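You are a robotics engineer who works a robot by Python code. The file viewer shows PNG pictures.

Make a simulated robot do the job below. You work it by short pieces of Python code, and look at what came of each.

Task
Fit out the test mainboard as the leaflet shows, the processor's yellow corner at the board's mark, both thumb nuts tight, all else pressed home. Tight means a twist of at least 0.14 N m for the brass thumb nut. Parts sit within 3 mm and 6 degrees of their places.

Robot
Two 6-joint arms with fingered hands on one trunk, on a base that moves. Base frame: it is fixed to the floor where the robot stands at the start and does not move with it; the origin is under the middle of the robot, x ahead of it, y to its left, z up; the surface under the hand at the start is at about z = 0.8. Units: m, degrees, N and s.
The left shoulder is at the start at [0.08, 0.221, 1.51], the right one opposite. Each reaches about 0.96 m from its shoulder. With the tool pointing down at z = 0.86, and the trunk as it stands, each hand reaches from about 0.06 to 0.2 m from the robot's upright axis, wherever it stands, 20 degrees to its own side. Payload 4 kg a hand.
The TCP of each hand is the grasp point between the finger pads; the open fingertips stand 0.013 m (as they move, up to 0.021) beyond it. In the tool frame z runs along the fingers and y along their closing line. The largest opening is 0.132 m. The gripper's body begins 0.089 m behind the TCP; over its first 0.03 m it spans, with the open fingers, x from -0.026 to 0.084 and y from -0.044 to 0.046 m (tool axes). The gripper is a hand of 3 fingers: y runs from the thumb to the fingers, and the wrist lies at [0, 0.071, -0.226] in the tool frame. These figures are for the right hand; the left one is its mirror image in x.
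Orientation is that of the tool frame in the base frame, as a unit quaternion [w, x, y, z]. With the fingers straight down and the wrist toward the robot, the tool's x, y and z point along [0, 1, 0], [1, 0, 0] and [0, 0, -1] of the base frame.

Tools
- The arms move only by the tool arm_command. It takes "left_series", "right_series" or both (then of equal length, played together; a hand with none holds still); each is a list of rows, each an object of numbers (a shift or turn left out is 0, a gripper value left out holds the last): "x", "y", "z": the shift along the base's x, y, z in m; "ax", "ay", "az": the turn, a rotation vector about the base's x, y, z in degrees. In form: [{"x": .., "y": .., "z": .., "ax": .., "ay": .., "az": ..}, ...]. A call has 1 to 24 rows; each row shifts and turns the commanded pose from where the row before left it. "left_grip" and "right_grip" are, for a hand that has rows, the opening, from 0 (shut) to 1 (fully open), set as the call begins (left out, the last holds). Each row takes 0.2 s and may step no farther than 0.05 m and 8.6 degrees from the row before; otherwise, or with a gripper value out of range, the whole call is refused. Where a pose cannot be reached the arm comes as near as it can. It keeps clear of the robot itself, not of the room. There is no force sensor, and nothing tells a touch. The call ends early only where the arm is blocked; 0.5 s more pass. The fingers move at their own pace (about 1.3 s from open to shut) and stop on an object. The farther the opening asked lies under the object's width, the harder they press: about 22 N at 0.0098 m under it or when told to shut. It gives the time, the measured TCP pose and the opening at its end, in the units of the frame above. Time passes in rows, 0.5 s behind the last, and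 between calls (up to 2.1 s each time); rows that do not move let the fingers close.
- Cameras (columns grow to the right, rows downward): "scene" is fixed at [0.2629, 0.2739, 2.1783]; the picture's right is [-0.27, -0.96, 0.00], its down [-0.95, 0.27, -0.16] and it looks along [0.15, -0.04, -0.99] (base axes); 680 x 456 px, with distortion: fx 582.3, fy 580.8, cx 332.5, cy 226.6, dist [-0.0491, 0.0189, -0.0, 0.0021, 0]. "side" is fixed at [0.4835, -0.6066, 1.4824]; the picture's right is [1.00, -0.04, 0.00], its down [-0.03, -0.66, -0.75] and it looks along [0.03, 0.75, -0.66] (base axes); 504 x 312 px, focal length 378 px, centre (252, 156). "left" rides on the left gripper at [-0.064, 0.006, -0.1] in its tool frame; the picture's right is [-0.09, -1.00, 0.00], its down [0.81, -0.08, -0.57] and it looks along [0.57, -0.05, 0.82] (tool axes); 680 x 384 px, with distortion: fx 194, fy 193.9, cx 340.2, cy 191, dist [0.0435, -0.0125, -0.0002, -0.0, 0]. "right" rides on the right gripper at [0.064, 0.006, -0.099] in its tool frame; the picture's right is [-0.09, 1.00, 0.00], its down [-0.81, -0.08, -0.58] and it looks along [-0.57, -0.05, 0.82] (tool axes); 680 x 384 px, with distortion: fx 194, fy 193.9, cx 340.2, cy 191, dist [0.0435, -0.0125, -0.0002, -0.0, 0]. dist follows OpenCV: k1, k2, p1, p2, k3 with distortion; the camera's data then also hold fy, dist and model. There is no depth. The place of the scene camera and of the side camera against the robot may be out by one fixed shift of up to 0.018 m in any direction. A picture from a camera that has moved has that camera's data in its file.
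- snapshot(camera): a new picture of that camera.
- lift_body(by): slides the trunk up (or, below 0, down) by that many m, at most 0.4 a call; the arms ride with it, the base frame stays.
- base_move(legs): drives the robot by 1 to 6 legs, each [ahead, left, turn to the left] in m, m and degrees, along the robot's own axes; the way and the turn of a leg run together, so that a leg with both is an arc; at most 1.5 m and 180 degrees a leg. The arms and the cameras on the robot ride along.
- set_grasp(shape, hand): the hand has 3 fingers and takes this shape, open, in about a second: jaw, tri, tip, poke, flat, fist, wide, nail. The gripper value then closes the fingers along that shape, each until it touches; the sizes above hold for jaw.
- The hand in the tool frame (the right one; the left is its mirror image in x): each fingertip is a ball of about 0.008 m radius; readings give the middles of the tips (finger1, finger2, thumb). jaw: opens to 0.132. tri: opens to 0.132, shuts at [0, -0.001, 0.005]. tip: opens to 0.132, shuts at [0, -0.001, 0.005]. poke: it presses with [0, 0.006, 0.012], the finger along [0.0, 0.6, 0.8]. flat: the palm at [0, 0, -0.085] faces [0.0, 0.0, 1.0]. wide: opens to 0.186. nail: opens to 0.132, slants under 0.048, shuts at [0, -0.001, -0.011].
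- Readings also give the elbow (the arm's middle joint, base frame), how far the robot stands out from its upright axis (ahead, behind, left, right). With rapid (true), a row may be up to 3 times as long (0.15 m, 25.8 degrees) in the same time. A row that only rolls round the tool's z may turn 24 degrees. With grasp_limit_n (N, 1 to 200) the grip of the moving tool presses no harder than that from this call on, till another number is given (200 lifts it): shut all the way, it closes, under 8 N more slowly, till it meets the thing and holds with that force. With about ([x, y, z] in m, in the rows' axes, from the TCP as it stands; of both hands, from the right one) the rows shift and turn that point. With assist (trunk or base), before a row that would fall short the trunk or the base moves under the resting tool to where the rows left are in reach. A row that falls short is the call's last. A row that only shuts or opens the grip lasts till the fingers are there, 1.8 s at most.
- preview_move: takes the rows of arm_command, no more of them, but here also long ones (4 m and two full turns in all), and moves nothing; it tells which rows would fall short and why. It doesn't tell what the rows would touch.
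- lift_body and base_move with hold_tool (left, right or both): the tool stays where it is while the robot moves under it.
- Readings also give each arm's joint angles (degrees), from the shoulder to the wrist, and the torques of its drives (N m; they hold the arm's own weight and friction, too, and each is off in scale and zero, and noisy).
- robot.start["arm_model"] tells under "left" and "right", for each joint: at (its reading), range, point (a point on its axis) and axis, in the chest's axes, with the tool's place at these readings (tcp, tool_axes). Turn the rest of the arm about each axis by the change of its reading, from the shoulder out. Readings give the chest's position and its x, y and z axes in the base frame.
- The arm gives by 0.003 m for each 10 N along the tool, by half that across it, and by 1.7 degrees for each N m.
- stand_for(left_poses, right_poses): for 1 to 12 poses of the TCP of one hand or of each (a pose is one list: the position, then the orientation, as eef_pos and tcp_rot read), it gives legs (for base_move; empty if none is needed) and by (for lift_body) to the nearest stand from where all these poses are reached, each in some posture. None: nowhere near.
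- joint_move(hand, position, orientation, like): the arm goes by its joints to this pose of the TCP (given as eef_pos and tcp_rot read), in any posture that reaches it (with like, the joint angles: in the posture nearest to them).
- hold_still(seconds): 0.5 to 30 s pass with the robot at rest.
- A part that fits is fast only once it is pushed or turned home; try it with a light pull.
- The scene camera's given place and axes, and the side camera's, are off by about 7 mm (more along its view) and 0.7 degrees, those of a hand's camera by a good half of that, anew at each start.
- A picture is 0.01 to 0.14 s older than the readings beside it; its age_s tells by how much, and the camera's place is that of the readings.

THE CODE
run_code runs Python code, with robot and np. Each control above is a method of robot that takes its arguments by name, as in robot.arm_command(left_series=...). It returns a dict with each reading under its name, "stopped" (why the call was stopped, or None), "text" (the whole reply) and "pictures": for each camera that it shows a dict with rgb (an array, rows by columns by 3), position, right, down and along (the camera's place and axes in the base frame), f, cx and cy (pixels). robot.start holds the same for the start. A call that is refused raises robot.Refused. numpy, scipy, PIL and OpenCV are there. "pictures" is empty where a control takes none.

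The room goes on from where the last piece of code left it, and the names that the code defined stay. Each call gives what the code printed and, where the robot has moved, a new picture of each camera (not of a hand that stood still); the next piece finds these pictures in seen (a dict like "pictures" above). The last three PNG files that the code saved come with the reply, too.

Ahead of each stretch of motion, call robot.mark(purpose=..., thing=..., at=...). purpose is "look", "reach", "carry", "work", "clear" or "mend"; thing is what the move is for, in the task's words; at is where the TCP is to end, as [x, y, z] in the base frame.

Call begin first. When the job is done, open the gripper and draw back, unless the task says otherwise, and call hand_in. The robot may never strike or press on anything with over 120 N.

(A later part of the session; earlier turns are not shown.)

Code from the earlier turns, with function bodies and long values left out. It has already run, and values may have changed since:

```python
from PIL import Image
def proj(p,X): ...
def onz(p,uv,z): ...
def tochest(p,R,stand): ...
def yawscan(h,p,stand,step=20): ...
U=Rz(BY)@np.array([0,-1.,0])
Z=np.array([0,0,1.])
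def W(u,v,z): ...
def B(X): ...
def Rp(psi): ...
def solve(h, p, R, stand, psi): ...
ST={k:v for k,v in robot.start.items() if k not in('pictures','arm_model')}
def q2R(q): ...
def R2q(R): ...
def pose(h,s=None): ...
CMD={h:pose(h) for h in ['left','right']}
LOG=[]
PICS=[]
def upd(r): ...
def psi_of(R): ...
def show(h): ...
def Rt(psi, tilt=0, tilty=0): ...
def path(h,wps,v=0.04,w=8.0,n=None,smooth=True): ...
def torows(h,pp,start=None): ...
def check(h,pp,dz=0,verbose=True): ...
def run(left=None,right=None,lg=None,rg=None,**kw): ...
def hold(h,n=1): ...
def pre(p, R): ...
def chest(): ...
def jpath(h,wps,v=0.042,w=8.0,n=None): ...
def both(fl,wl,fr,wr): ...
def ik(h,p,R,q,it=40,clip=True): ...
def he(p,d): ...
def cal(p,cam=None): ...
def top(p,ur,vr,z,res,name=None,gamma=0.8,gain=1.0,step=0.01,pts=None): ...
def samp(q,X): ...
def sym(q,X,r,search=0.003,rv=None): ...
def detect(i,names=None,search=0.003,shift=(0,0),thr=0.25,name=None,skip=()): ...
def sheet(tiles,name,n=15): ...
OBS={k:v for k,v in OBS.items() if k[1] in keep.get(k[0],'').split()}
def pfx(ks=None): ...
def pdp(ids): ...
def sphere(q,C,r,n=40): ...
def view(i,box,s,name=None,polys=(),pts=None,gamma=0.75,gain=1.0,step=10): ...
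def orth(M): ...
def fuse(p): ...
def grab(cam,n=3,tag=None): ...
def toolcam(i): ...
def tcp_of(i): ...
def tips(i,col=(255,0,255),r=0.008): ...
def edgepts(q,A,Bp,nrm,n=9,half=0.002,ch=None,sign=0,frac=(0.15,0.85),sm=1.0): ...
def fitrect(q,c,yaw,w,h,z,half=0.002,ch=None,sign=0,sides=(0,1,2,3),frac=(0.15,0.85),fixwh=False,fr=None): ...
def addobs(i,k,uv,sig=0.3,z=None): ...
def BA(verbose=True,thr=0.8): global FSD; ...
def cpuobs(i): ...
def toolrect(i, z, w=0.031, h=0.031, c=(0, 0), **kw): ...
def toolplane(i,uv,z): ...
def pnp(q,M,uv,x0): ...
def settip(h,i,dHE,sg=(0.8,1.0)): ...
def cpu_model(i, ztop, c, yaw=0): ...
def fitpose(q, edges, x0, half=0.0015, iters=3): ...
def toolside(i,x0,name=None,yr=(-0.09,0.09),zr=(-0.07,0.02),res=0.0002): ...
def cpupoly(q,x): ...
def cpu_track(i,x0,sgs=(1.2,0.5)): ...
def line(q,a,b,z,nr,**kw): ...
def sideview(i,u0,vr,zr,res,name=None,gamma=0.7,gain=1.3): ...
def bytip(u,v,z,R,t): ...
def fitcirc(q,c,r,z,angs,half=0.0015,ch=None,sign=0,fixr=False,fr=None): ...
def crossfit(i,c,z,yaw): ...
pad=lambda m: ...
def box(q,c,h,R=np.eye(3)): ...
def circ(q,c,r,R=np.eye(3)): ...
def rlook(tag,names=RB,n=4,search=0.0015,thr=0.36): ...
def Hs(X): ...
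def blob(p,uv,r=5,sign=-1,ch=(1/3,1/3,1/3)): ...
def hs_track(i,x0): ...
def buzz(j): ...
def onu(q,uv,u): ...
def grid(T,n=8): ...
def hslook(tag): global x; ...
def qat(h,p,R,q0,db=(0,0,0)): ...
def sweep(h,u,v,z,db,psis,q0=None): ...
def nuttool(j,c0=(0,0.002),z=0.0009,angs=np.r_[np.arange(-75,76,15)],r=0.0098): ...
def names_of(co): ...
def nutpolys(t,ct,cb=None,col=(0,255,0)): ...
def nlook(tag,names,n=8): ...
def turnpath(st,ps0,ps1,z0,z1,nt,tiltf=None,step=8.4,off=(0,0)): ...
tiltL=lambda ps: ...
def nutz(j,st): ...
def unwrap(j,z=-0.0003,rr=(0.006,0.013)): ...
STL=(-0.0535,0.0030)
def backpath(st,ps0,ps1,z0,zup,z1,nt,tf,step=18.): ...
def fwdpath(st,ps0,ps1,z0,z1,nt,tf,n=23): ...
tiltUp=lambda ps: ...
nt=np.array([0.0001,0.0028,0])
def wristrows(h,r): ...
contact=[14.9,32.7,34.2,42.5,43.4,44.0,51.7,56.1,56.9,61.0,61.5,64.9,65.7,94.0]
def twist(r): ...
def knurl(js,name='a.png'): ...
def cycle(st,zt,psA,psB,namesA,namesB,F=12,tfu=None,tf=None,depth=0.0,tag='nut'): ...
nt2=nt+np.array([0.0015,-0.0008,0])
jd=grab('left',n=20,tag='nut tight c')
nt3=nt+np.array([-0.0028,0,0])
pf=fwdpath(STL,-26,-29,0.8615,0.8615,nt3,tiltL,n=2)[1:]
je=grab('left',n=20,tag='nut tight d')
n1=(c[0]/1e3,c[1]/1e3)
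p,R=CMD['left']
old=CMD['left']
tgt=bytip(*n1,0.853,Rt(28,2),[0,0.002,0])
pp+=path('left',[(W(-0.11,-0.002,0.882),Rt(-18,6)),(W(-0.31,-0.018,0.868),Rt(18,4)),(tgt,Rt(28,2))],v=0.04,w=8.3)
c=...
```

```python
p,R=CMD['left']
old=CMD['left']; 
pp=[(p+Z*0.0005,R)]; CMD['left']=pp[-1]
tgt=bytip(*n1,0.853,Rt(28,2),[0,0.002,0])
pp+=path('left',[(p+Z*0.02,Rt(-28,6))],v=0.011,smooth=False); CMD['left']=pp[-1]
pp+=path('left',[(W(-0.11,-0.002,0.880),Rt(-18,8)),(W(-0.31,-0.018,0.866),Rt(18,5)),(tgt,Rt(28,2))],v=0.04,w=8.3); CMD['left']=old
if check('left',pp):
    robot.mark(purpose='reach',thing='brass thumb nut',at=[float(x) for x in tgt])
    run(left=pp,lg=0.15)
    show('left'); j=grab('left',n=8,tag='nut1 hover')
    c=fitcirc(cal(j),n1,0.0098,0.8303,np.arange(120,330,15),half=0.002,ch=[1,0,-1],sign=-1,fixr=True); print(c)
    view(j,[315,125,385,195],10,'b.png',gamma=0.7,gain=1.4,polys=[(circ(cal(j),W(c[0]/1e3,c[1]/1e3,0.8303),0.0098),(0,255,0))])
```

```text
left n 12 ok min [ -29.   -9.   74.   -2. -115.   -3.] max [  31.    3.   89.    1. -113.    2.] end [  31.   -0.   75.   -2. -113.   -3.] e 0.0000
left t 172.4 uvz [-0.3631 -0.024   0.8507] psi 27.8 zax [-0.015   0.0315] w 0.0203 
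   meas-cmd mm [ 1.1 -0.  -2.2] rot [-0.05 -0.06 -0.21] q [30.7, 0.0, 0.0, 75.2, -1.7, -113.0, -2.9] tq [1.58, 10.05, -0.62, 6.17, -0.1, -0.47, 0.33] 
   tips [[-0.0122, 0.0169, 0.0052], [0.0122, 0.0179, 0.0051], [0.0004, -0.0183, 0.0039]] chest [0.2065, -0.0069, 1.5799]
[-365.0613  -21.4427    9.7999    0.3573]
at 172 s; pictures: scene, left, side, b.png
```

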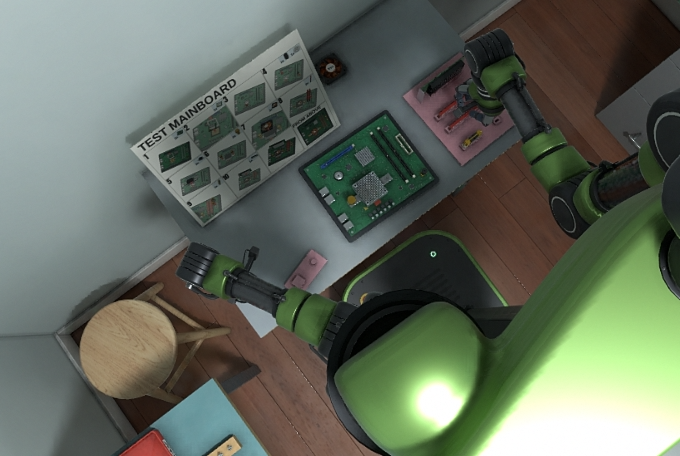

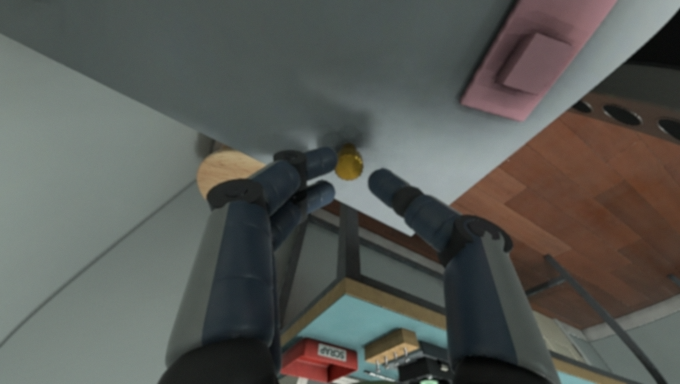

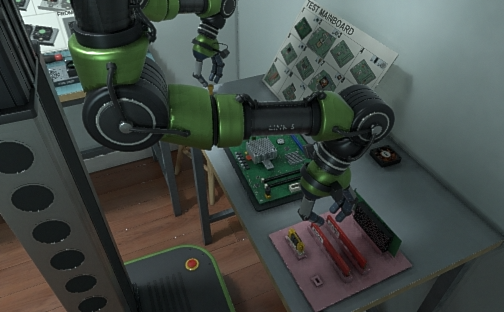

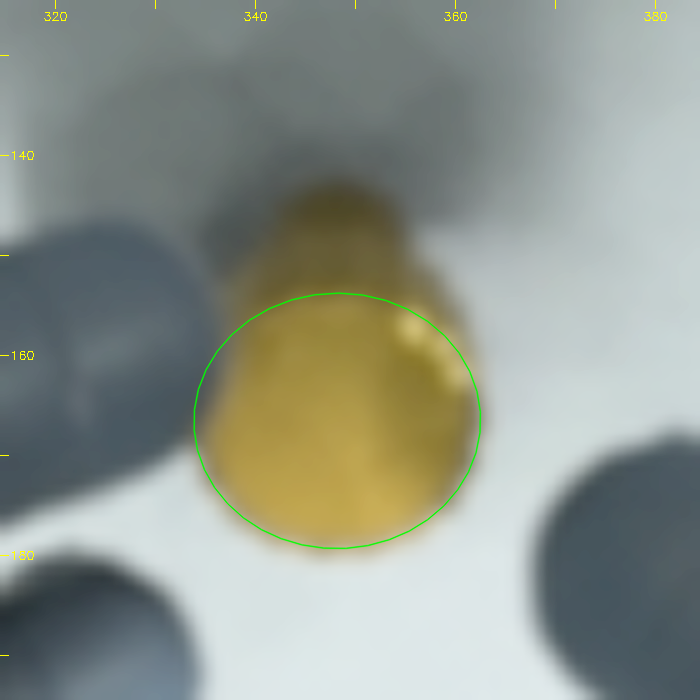

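```python
CMD['left']=tcp_of(j); Rg=Rt(42)
tgt=bytip(-0.3651,-0.0216,0.8313,Rg,[0,0.0022,0])
pp=path('left',[(tgt+Z*0.009,Rt(38)),(tgt,Rg)],v=0.009,smooth=False)
assert check('left',pp)
run(left=pp,lg=0.22)
j=grab('left',n=6,tag='nut1 around')
c=nuttool(j,angs=np.arange(-110,111,15)); print(c)
p,R=CMD['left']; p2=p+R@np.array([c[0]/1e3,c[1]/1e3-0.0022,0]); assert np.linalg.norm(p2-p)<0.003
run(left=[(p2,R)]*2,lg=0,grasp_limit_n=7)
j2=grab('left',n=6,tag='nut1 shut'); show('left'); print(nuttool(j2,angs=np.r_[np.arange(-70,21,10)]))
Image.fromarray(np.hstack([view(i,[315,140,385,205],10,None,gamma=0.7,gain=1.2,polys=[(circ(toolcam(i),np.array([0,0.0022,0.0009]),0.0098),(0,255,0))]) for i in (j,j2)])).save('a.png')
# cooler pose now
PINS=np.array([[-0.025,-0.025],[0.025,-0.025],[0.025,0.025],[-0.025,0.025]])
for i in (88,89,90,91):
    q=cal(i); out=[]
    for d in PINS:
        X=W(-0.0006+d[0],0.0025+d[1],0.8573); uv=proj(q,X)
        if 8<uv[0]<672 and 8<uv[1]<376: out.append(np.round((B(onz(q,blob(PICS[i],uv,5),0.8573))[:2]-d)*1e3,1).tolist())
    print(i,out)
```

```text
left n 3 ok min [  32.    2.   68.    2. -113.    2.] max [  33.    3.   72.    6. -110.    9.] end [  33.    3.   68.    6. -110.    9.] e 0.0000
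[0.3187 2.8396 9.7999 0.2683]
left t 174.9 uvz [-0.3641 -0.0241  0.831 ] psi 41.9 zax [0.0039 0.0022] w 0.0127 
   meas-cmd mm [ 0.2 -1.2 -0.3] rot [-0.17 -0.19 -0.1 ] q [33.5, 2.8, 0.0, 67.9, 6.1, -110.3, 8.4] tq [1.46, 10.98, -0.63, 6.3, 0.05, -0.5, 0.29] 
   tips [[-0.0117, 0.0135, 0.0044], [0.012, 0.0117, 0.0052], [0.0003, -0.0159, 0.0041]] chest [0.2066, -0.0068, 1.5799]
[-0.362   1.0772  9.8     0.0449]
88 [[-5.3, 4.3], [-0.8, 2.2], [-1.3, 2.6], [-0.4, 2.5]]
89 [[-0.7, 2.3], [-1.3, 2.7], [-0.6, 2.1]]
90 [[-0.6, 2.2], [-1.2, 0.9], [-0.8, 2.0]]
91 [[-0.6, 2.3], [-1.4, 1.2], [-0.8, 1.9]]
at 175 s; pictures: scene, left, side, a.png
```

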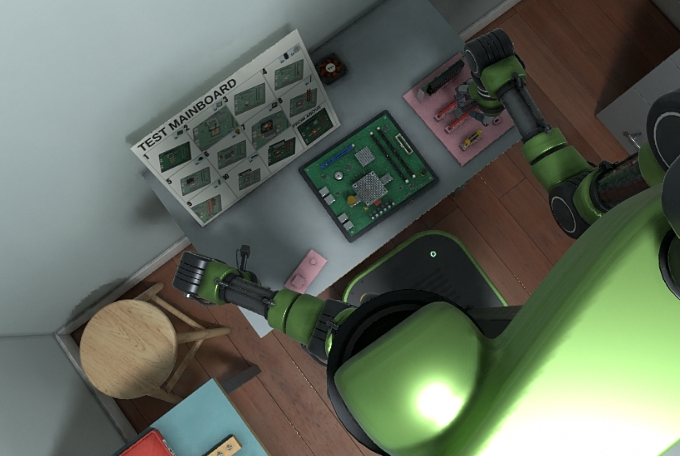

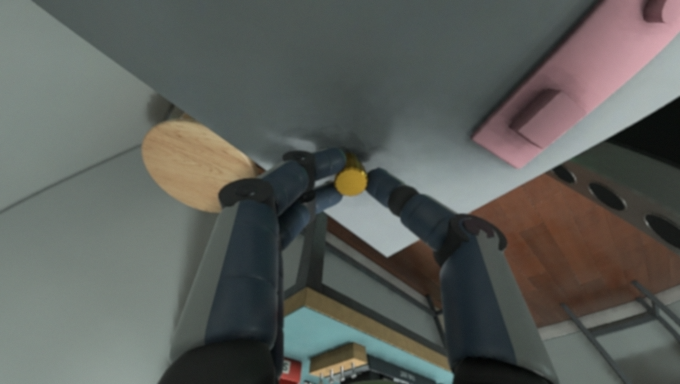

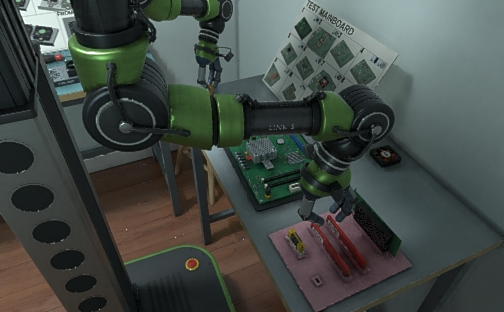

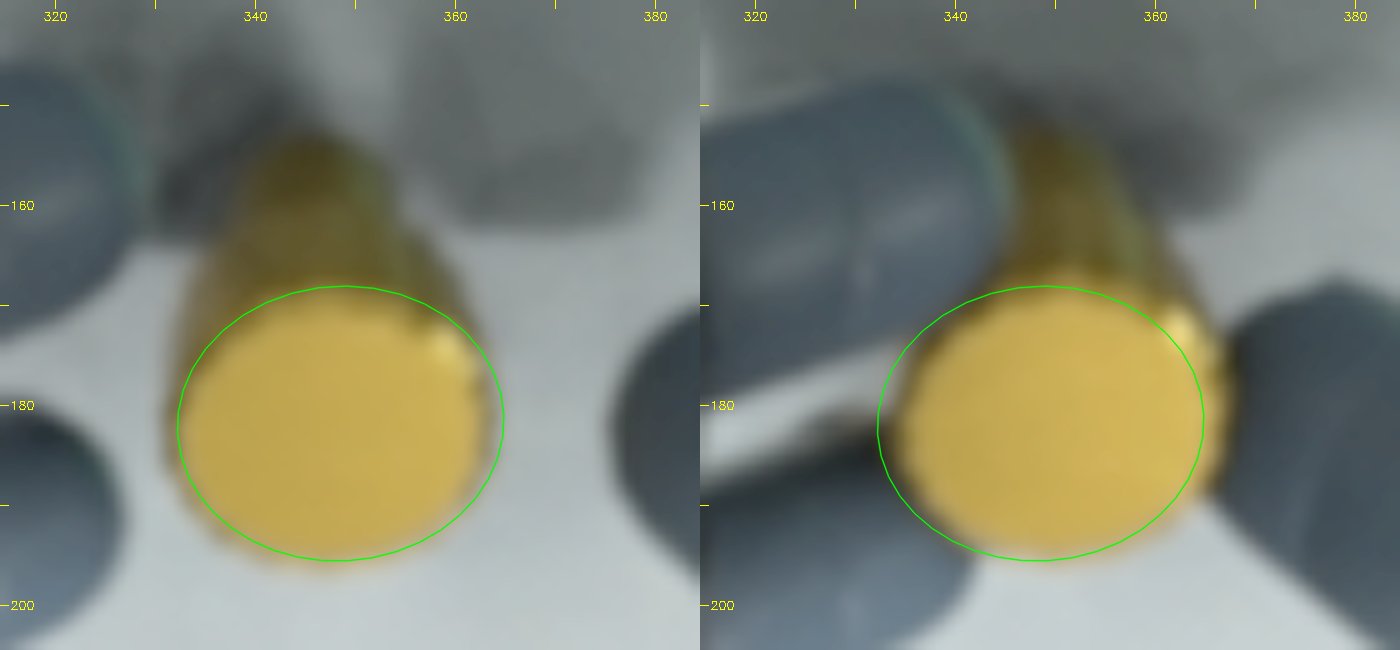

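```python
STR=(0.0505,0.0030); nt=np.array([0.0001,0.0027,-0.0003])
p,R=CMD['left']; R1=Rt(120)
tgt=bytip(*STR,0.8745,R1,nt)
pp=path('left',[(p+Z*0.008,R),(p+Z*0.026+U*0.012,Rt(48)),(W(-0.25,-0.015,0.888),Rt(72)),(W(-0.10,0,0.903),Rt(100)),(W(0.034,0.003,0.903),Rt(118)),(tgt+Z*0.016,R1),(tgt,R1)],v=[0.008,0.02,0.04,0.042,0.042,0.025,0.016],w=8.3)
if check('left',pp):
    robot.mark(purpose='carry',thing='brass thumb nut',at=[float(x) for x in tgt])
    run(left=pp)
    show('left'); j=grab('left',n=8,tag='nut1 over stud')
    T=detect(j,['chipA','chipB','chipC','chipD','chipE','chipF','screwFR','screwNR','screwFL','screwNL'],search=0.003,thr=0.3); sheet(T,'b.png')
    Image.fromarray(PICS[j]['rgb']).resize((1360,768),Image.LANCZOS).save('a.png')
```

```text
left n 15 ok min [ -39.  -16.   69.    6. -115.    9.] max [ 33.   3.  99.  40. -43. 150.] end [-39.  -7.  86.  20. -43. 149.] e 0.0000
left t 179.1 uvz [0.0529 0.0036 0.8736] psi 120.0 zax [0. 0.] w 0.0131 
   meas-cmd mm [ 0.2 -0.8 -0.6] rot [0.   0.   0.04] q [-39.3, -7.3, 0.0, 86.3, 19.5, -42.6, 149.3] tq [2.33, 8.09, -0.81, 8.22, 0.06, 0.33, 0.23] 
   tips [[-0.0117, 0.0135, 0.0044], [0.012, 0.0117, 0.0052], [-0.0002, -0.0149, 0.0029]] chest [0.2071, -0.0089, 1.5793]
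96 left chipD(1.3,-0.9|0.12) chipE!(2.5,-1.2|0.44) chipF!(-1.2,3.2|0.52) screwFR(0.4,-1.2|0.01) screwNR(0.2,-1.4|0.01) screwNL(-3.3,0.0|0.15)
at 179 s; pictures: scene, left, side, b.png, a.png
```

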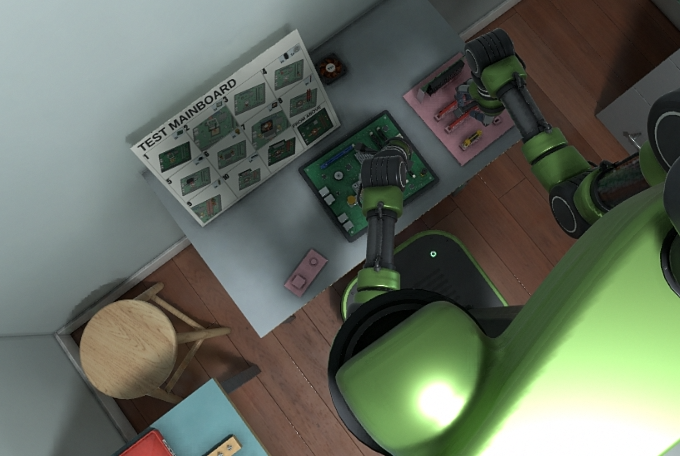

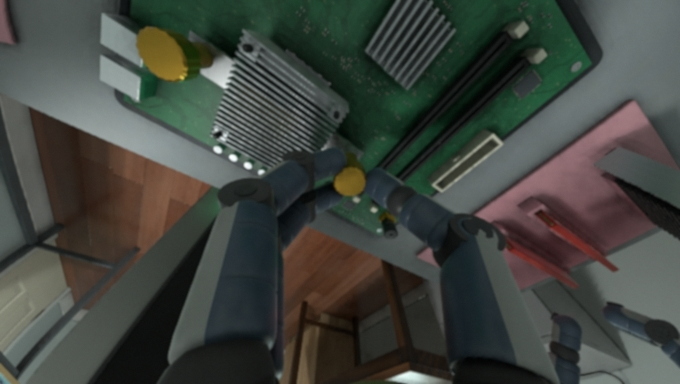

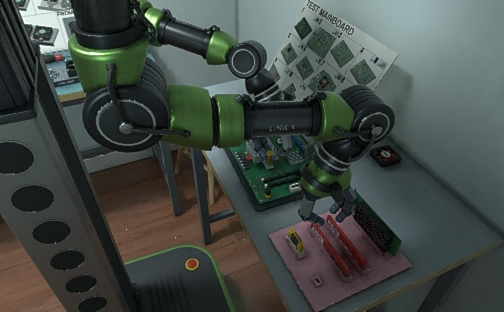

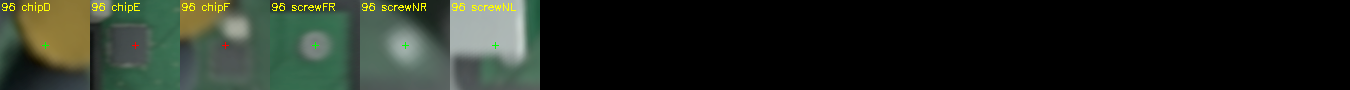

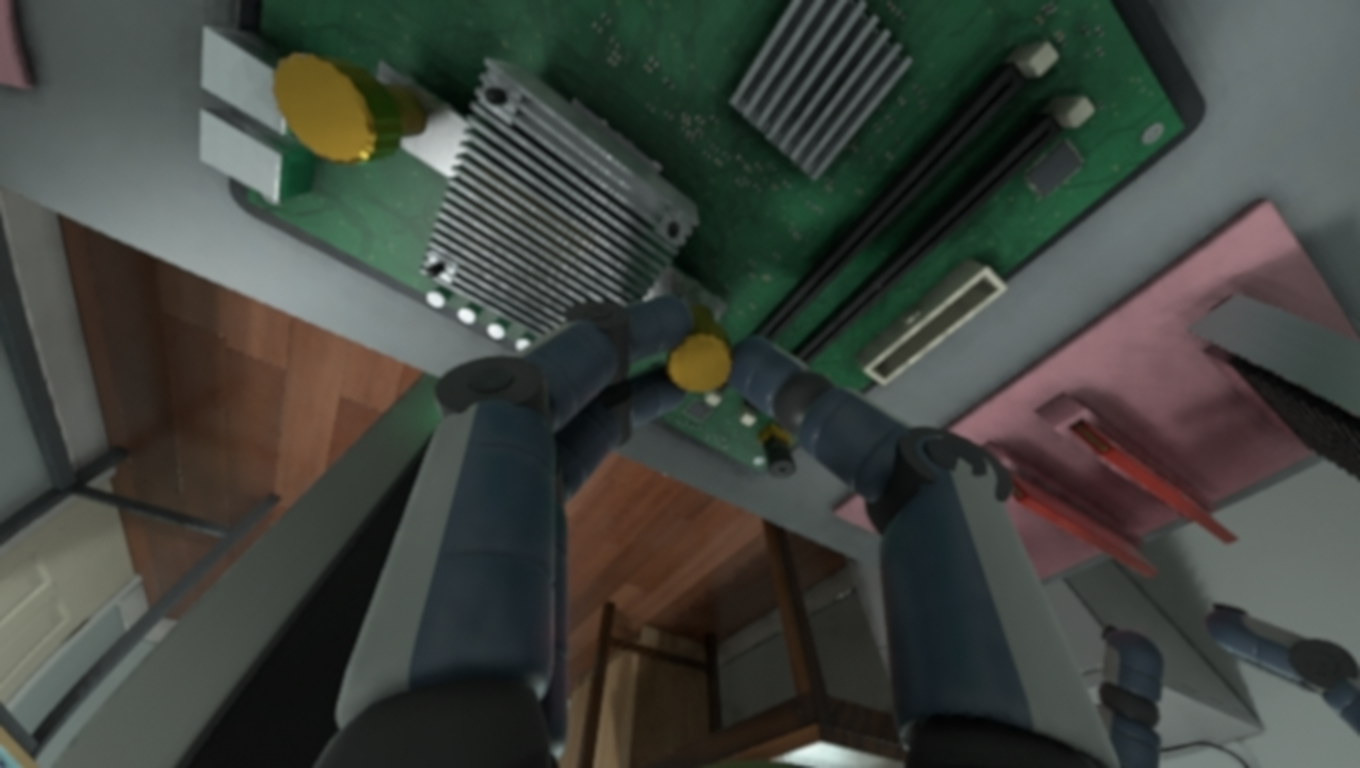

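```python
for k in ('chipD','screwNL','screwNR'): OBS.pop((96,k),None)
RA=['screwFR','cap0','cap1','cap2','chipE']
T=detect(96,RA,search=0.0012,shift=(0.0004,-0.0012),thr=0.45); sheet(T,'b.png'); BA(False)
p,R=tcp_of(96); c=nuttool(96,z=-0.0003,angs=np.r_[np.arange(-110,31,10)]); ct=np.array([c[0]/1e3,c[1]/1e3,-0.0003])
print('tcp',B(p)*1e3,'cmd',B(CMD['left'][0])*1e3,c,'top',B(p+R@ct)*1e3,'foot',B(p+R@(ct+[0,0,0.0303]))*1e3)
q=cal(96)
a=view(96,[325,135,380,205],12,None,gamma=0.6,gain=1.4,polys=nutpolys(toolcam(96),ct)); b=view(71,[325,135,380,205],12,None,gamma=0.6,gain=1.4,polys=nutpolys(toolcam(71),np.array([0.0001,0.0029,-0.0003])))
Image.fromarray(np.hstack([a,b])).save('a.png')
view(96,[125,15,235,95],10,'c.png',gamma=0.7,gain=1.2,polys=[(circ(q,W(*STL,0.8629),0.0098),(255,0,255)),(circ(q,W(*STL,0.8326),0.006),(0,255,255))])
```

```text
96 left screwFR(0.4,-1.2|0.01) cap0(0.2,-1.3|0.01) cap1(0.2,-1.2|0.01) cap2(0.1,-1.4|0.01) chipE(0.2,-1.2|0.29)
tcp [ 52.7556   3.2097 873.3029] cmd [ 52.7883   4.4366 874.2   ] [-1.0124  2.157   9.8     0.1944] top [ 50.3819   3.0065 873.6062] foot [ 50.3414   2.995  843.3062]
at 179 s; pictures: b.png, a.png, c.png
```

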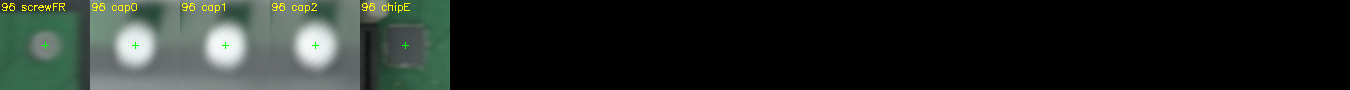

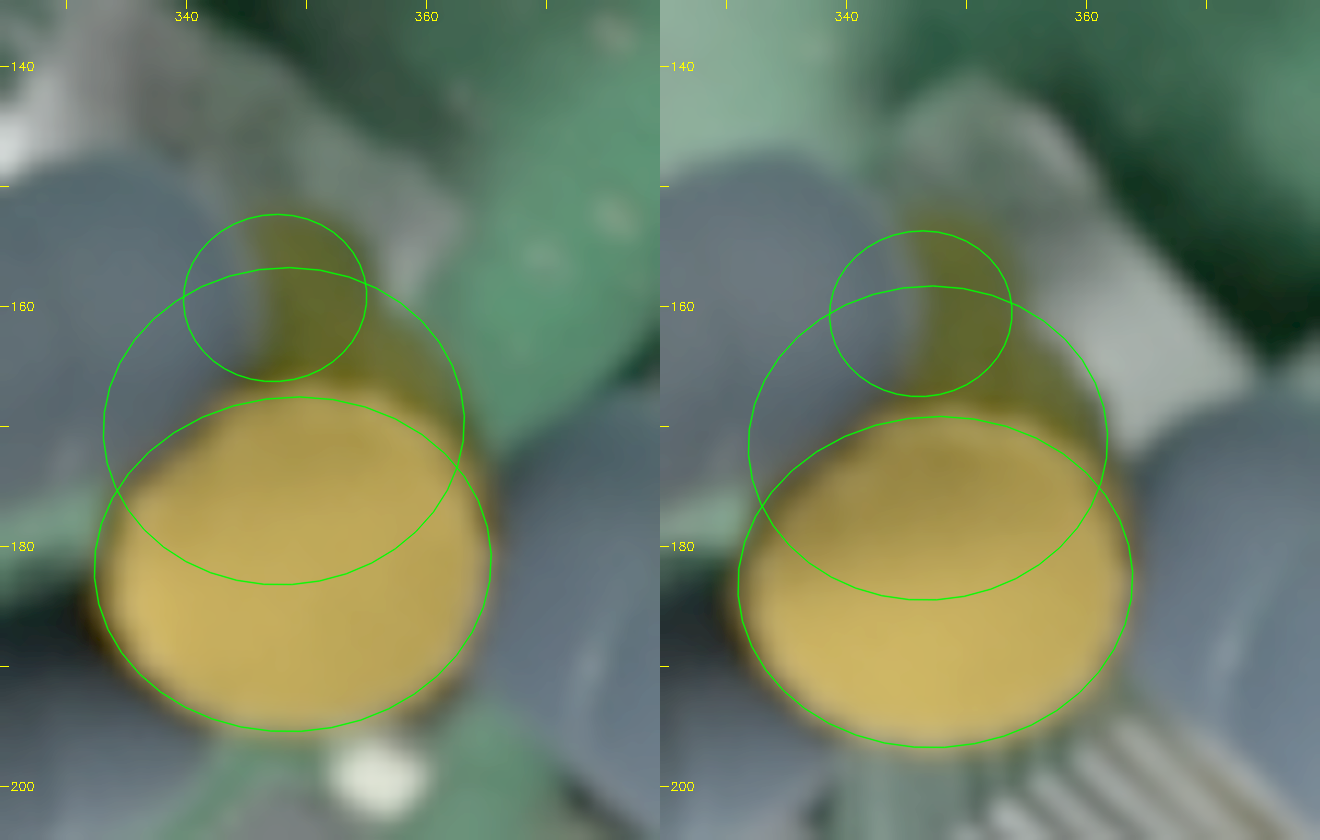

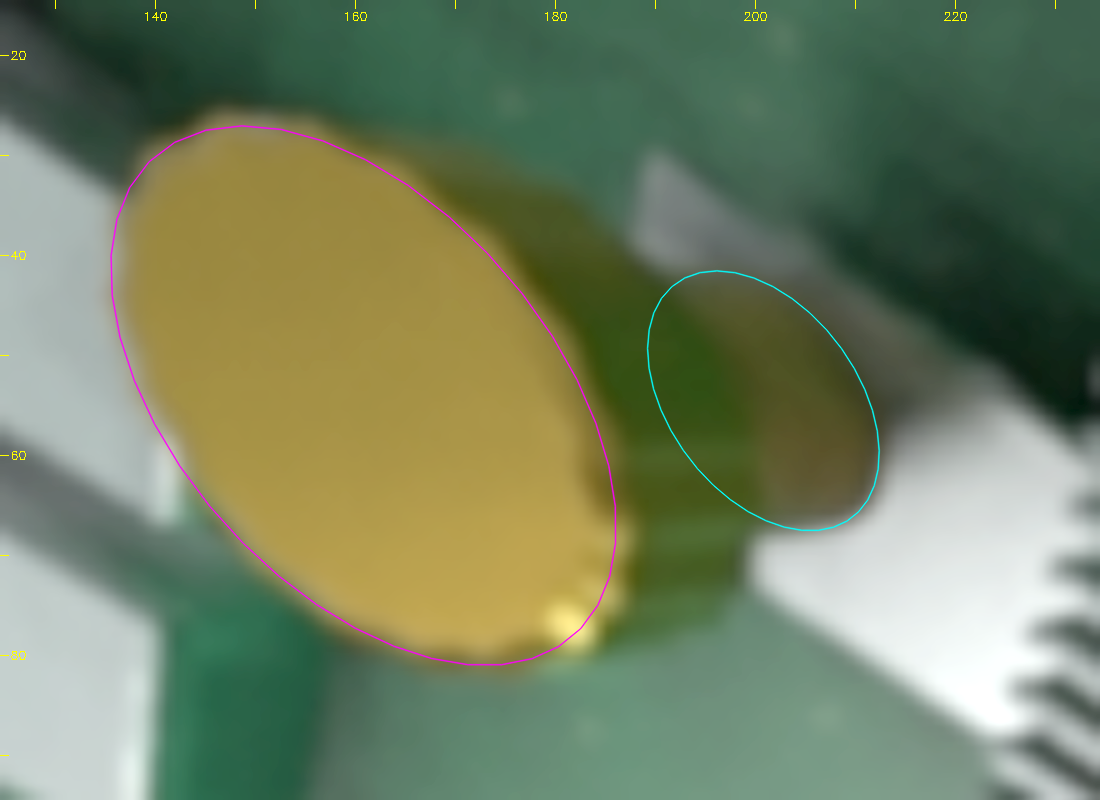

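```python
CMD['left']=tcp_of(96); nt=np.array([-0.0007,0.0022,0.0002]); R1=Rt(120)
p1=bytip(*STR,0.8700,R1,nt); p2=bytip(*STR,0.8638,R1,nt); print(B(p1)*1e3,B(p2)*1e3)
run(left=[(p1,R1),((p1+p2)/2,R1),(p2,R1)])
j=grab('left',n=10,tag='nut1 on stud'); T=detect(j,RA[:4],search=0.002,thr=0.3); BA(False); nutz(j,STR); show('left'); print(twist(ST))
a=view(96,[325,135,380,205],12,None,gamma=0.6,gain=1.4); b=view(j,[325,135,380,205],12,None,gamma=0.6,gain=1.4)
Image.fromarray(np.hstack([a,b])).save('a.png')
```

```text
[ 52.7553   3.4938 870.2   ] [ 52.7553   3.4938 864.    ]
97 left screwFR(1.6,0.3|0.02) cap0(1.5,0.4|0.01) cap1(1.6,0.3|0.01) cap2(1.7,0.4|0.01)
97 psi 120 tcp [ 52.8   3.1 865.8] nut tool [-0.65  2.05] top@tool z [ 50.7   2.7 866.1] on axis [ 50.5   3.  866.7]
left t 180.0 uvz [0.0542 0.0038 0.8656] psi 120.0 zax [-0.002  -0.0002] w 0.013 
   meas-cmd mm [1.4 0.3 1.6] rot [0.1  0.05 0.04] q [-39.3, -7.0, 0.0, 84.6, 20.0, -41.3, 148.6] tq [2.87, 8.26, -0.76, 6.85, -0.28, 0.54, 0.12] 
   tips [[-0.0117, 0.0135, 0.0044], [0.012, 0.0117, 0.0052], [-0.0002, -0.0149, 0.0029]] chest [0.2067, -0.0094, 1.5794]
(np.float64(-0.02358816539038155), np.float64(0.06578664123770525), array([-1.6339, -0.1037, -0.0302]))
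at 180 s; pictures: scene, left, side, a.png
```

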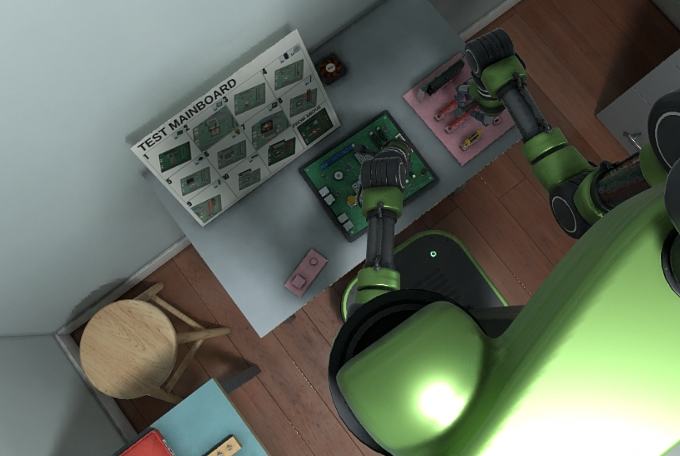

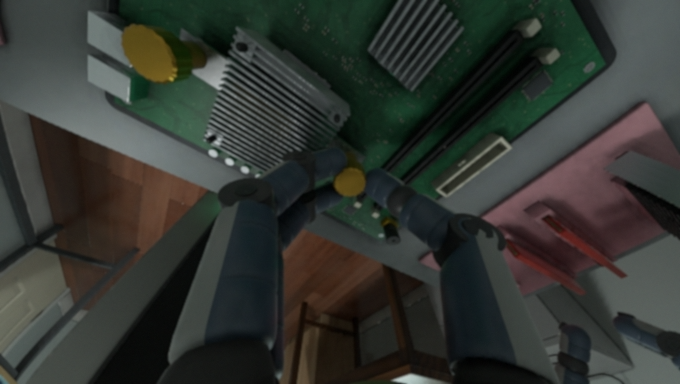

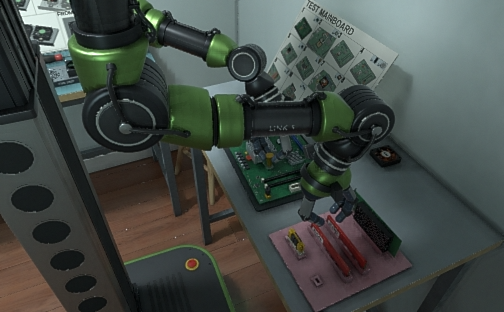

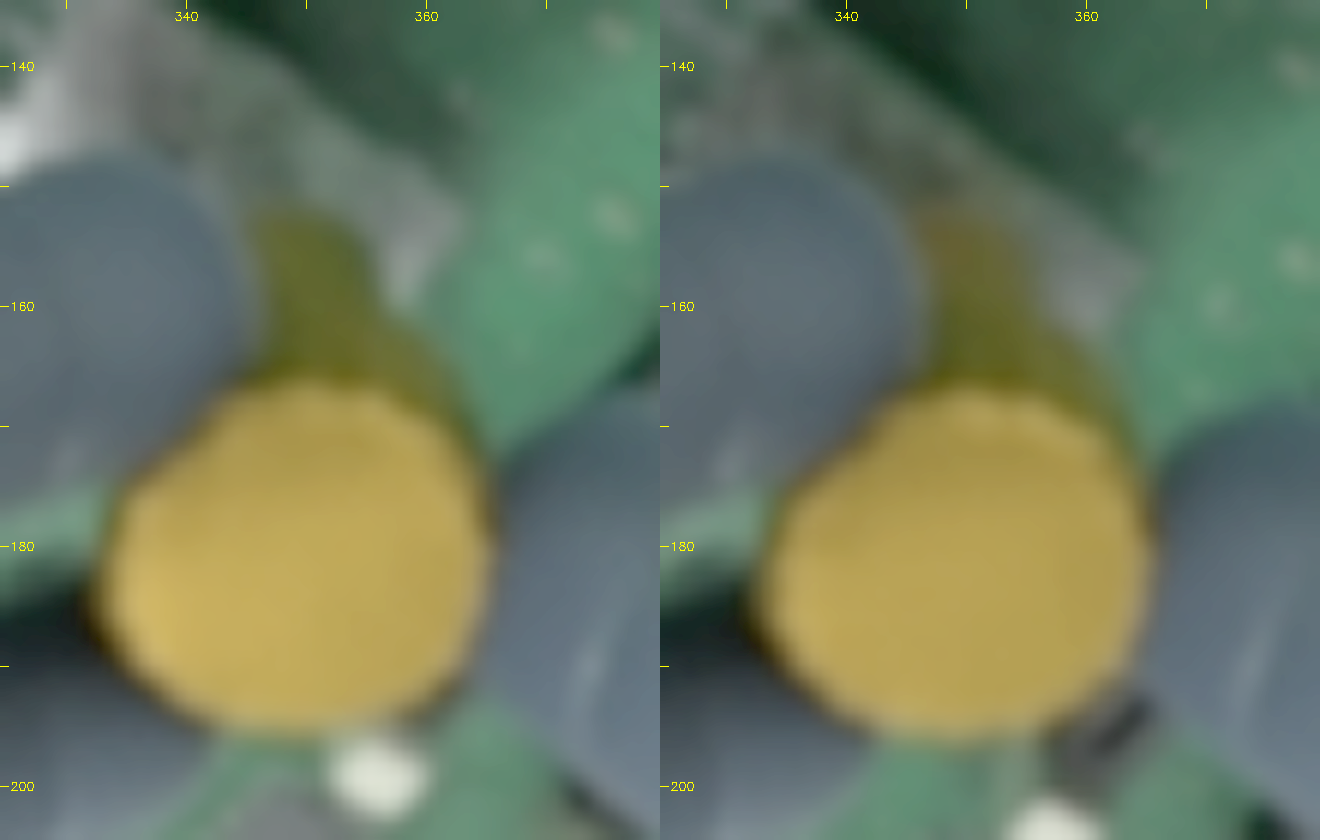

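```python
nt=np.array([-0.0003,0.0025,0])
tilt0=lambda ps:0.0
tiltUpR=lambda ps:float(1.0*np.exp(-((ps+42)/36.)**2))
pf=fwdpath(STR,120,-200,0.8640,0.8640,nt,tilt0,n=24)[1:]
if check('left',pf):
    robot.mark(purpose='work',thing='brass thumb nut',at=[float(x) for x in pf[-1][0]])
    run(left=pf,rapid=True); show('left'); print(twist(ST))
    j=grab('left',n=10,tag='nut1 stroke1')
    T=detect(j,['chipA','chipB','chipC','chipD','chipE','chipF','screwFR','screwNR','screwFL','screwNL','cap0','cap1','cap2','cap3','cap4','cap5'],search=0.002,thr=0.3); sheet(T,'b.png')
    Image.fromarray(PICS[j]['rgb']).resize((1360,768),Image.LANCZOS).save('a.png')
```

```text
left n 24 ok min [ -53.   -7.   58.  -41. -113. -139.] max [-32.  15.  84.  41. -44. 137.] end [ -47.   -7.   84.  -25.  -44. -139.] e 0.0000
left t 185.4 uvz [0.0526 0.0057 0.8636] psi 159.9 zax [-0.0061  0.0082] w 0.0124 
   meas-cmd mm [ 1.   0.4 -0.4] rot [ 0.48 -0.33 -0.15] q [-47.9, -6.5, 0.0, 84.0, -26.5, -43.8, -138.5] tq [4.73, 8.07, -0.74, 7.65, -1.6, 0.05, -0.27] 
   tips [[-0.0117, 0.0135, 0.0044], [0.012, 0.0117, 0.0052], [0.0002, -0.013, 0.0026]] chest [0.2065, -0.0081, 1.5792]
(np.float64(0.06291116044214577), np.float64(0.06175480249643785), array([-4.8919, -2.5333, -0.7446]))
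98 left chipC(0.9,-0.3|0.21) chipD!(-5.4,1.3|0.22) chipE(-0.6,-0.5|0.21) chipF!(-4.5,4.7|0.14) screwFR(-0.6,-0.8|0.02) screwNR(-0.6,0.5|0.01) cap0(0.8,1.0|0.02) cap1(0.7,0.9|0.02) cap2(0.6,0.8|0.01) cap3(0.5,0.8|0.01) cap4(0.4,0.9|0.02) cap5(0.1,0.8|0.02)
at 185 s; pictures: scene, left, side, b.png, a.png
```

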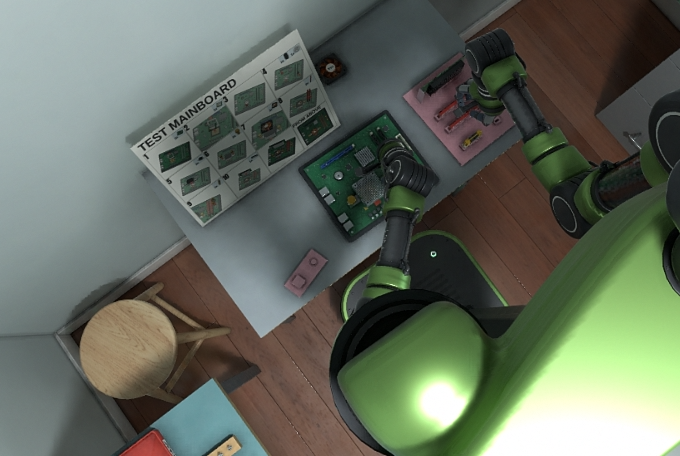

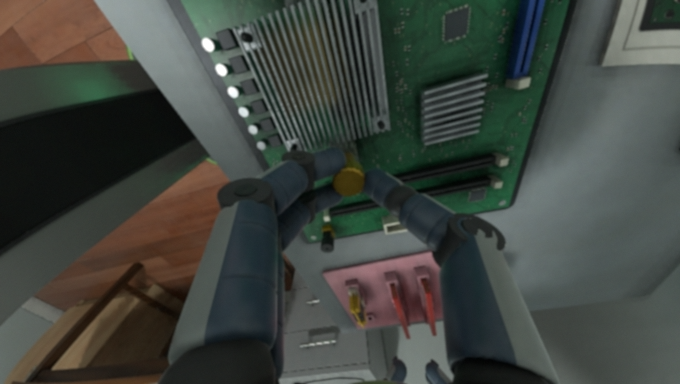

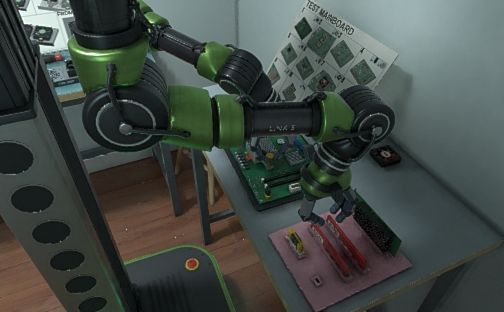

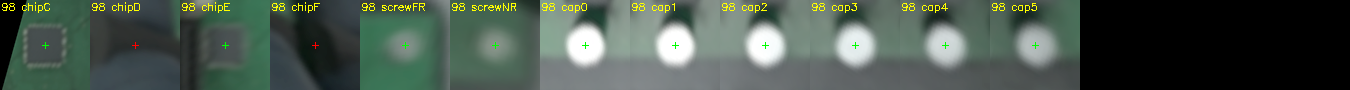

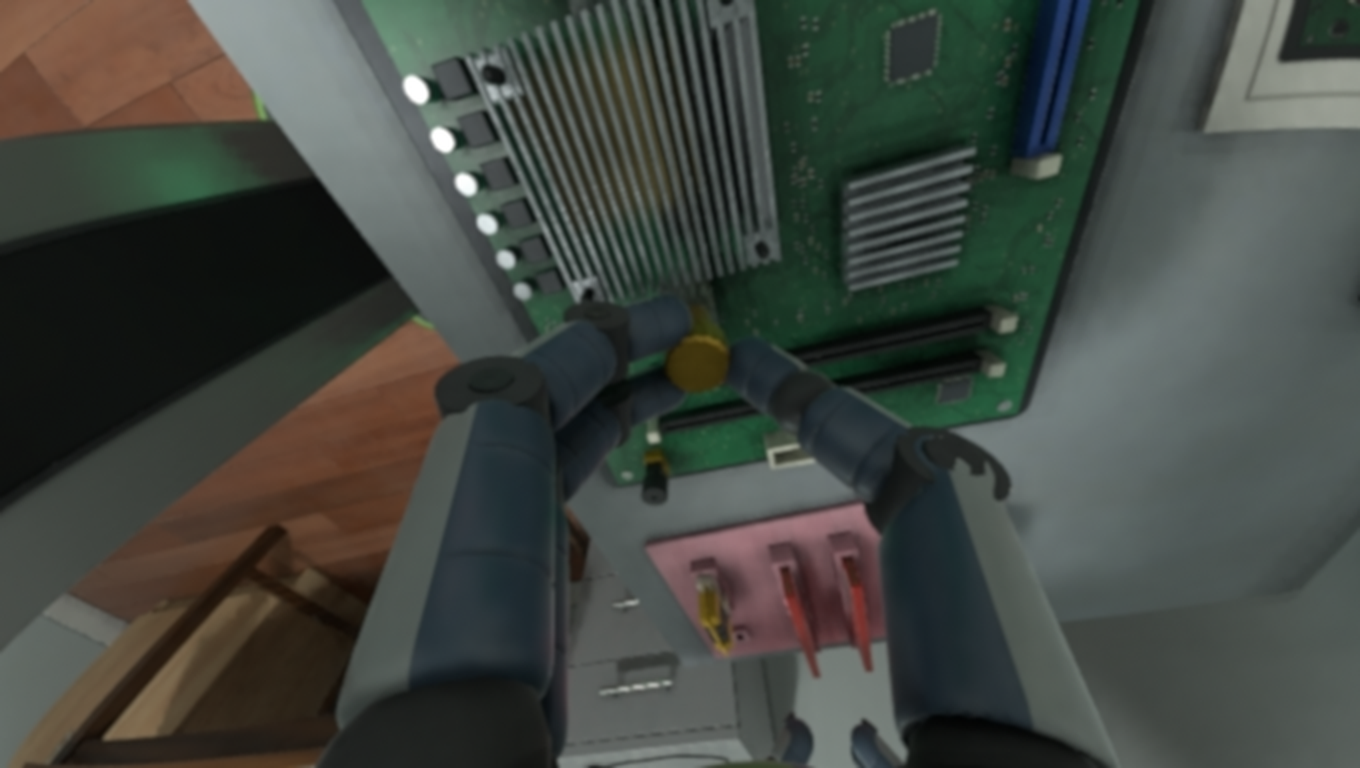

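```python
BA(False); nutz(98,STR); RB2=['chipC','chipE','screwFR','screwNR','cap0','cap1','cap2','cap3']
q=cal(98)
a=view(98,[325,135,380,205],12,None,gamma=0.6,gain=1.6,polys=[(circ(q,W(*STR,0.865),0.0098),(0,255,0)),(circ(q,W(*STR,0.835),0.0062),(0,255,0))]); b=view(98,[325,135,380,205],12,None,gamma=0.6,gain=1.6)
Image.fromarray(np.hstack([a,b])).save('a.png')
```

```text
98 psi 160 tcp [ 51.9   4.9 865.4] nut tool [-0.77  2.76] top@tool z [ 50.3   2.5 865.7] on axis [ 50.4   2.5 865.5]
at 185 s; pictures: a.png
```

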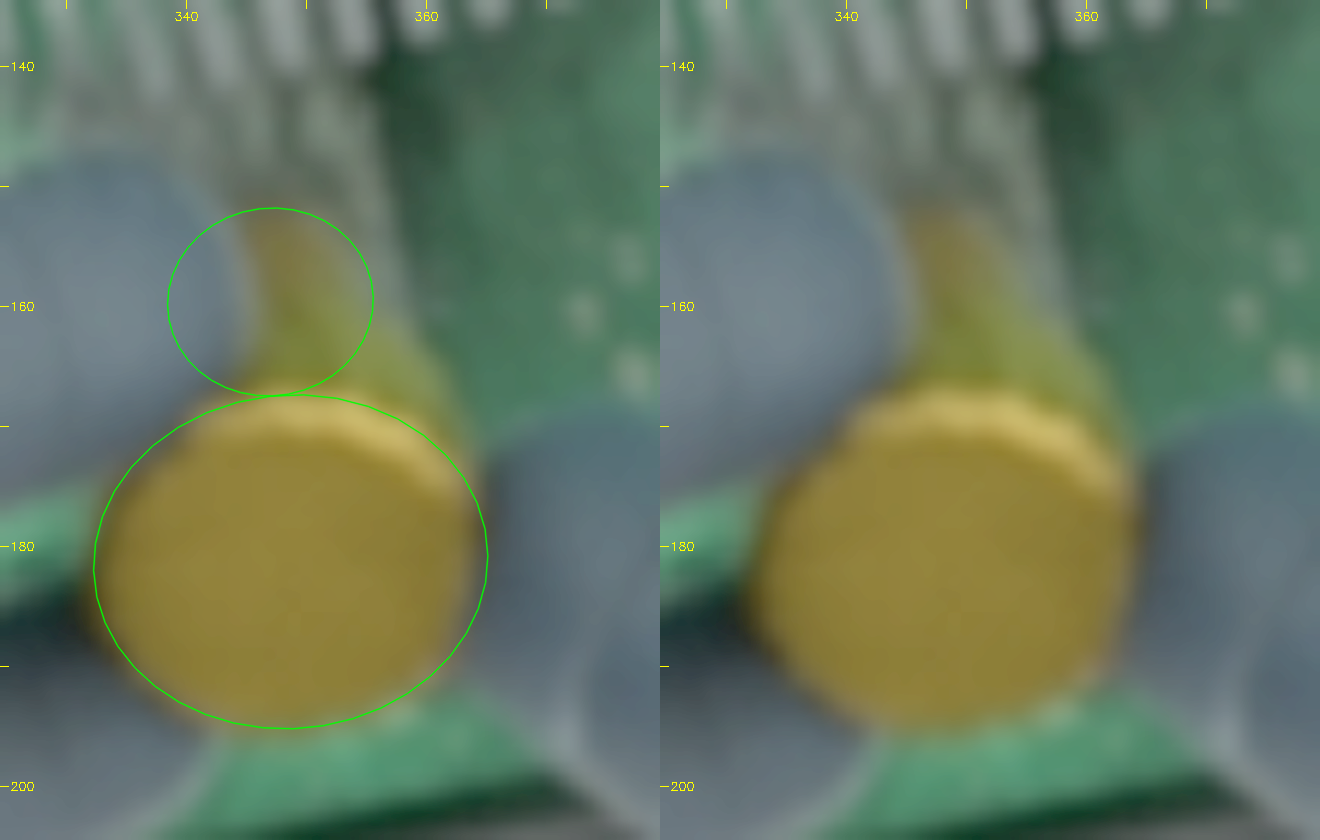

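```python
STR=(0.0504,0.0027); nt=np.array([0.0,0.0027,0])
def cycleR(zr,zs,psA=110,psB=-208,F=11,tag='nutR'):
    st=STR; ps=psi_of(CMD['left'][1]); ps=ps-360 if ps>psA+5 else ps
    z0=B(CMD['left'][0])[2]
    pb=backpath(st,ps,psA,z0,0.872,zr,nt,tiltUpR,step=21.)
    assert check('left',pb,verbose=False)
    r=run(left=pb,lg=0.135,rapid=True); assert not r.get('stopped')
    j=grab('left',n=10,tag=tag+' regrip'); T=detect(j,RA[:4],search=0.002,thr=0.3); BA(False); nutz(j,st); print('   cmd',B(CMD['left'][0])*1e3,ST['left_joint torques'])
    CMD['left']=tcp_of(j)
    pf=fwdpath(st,psA,psB,zs,zs-0.0003,nt,tilt0,n=22); pf=[pf[0]]+pf
    assert check('left',pf,verbose=False)
    r=run(left=pf,lg=0,grasp_limit_n=F,rapid=True); assert not r.get('stopped')
    j2=grab('left',n=12,tag=tag+' stroke'); T+=detect(j2,RB2,search=0.002,thr=0.3); BA(False); nutz(j2,st); print('   cmd',B(CMD['left'][0])*1e3,'twist',twist(ST),ST['left_joint torques'],ST['left_fingertips'],ST['time'])
    sheet(T,'c.png')
    return j,j2
ja,jb=cycleR(0.8660,0.8648)
knurl([ja,jb])
Image.fromarray(np.hstack([view(i,[320,135,380,205],10,None,gamma=0.7,gain=1.6) for i in (ja,jb)])).save('b.png')
```

```text
99 left screwFR(0.3,0.2|0.01) cap0(0.3,0.1|0.01) cap1(-1.0,1.1|0.02) cap2!(-0.5,-0.7|0.33)
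99 psi 110 tcp [ 53.    3.7 867.5] nut tool [-1.28  2.85] top@tool z [ 49.9   4.  867.8] on axis [ 50.6   2.8 865.8]
   cmd [ 52.9372   3.6235 866.    ] [1.98, 7.63, -0.34, 7.77, -0.1, 0.32, 0.15]
100 left chipC!(-2.0,-2.0|2.00) chipE!(-0.0,1.1|0.30) screwFR(0.1,1.4|0.02) screwNR(0.6,0.1|0.00) cap0(-0.3,-0.1|0.02) cap1(-0.2,-0.1|0.01) cap2(-0.1,-0.1|0.01) cap3(0.0,-0.0|0.01)
100 psi 152 tcp [ 51.9   4.  864.2] nut tool [-0.19  1.8 ] top@tool z [ 50.9   2.5 864.6] on axis [ 50.4   2.6 865.4]
   cmd [ 51.6676   5.084  864.5   ] twist (np.float64(0.18381051359654468), np.float64(0.06720113865499527), array([-6.5992, -2.4852, -0.7301])) [5.47, 7.37, -0.36, 7.63, -1.89, 0.23, -0.54] [[-0.0119, 0.0126, 0.0056], [0.0117, 0.0111, 0.0037], [-0.0002, -0.0145, 0.0028]] 195.3
at 195 s; pictures: scene, left, side, c.png, a.png, b.png
```

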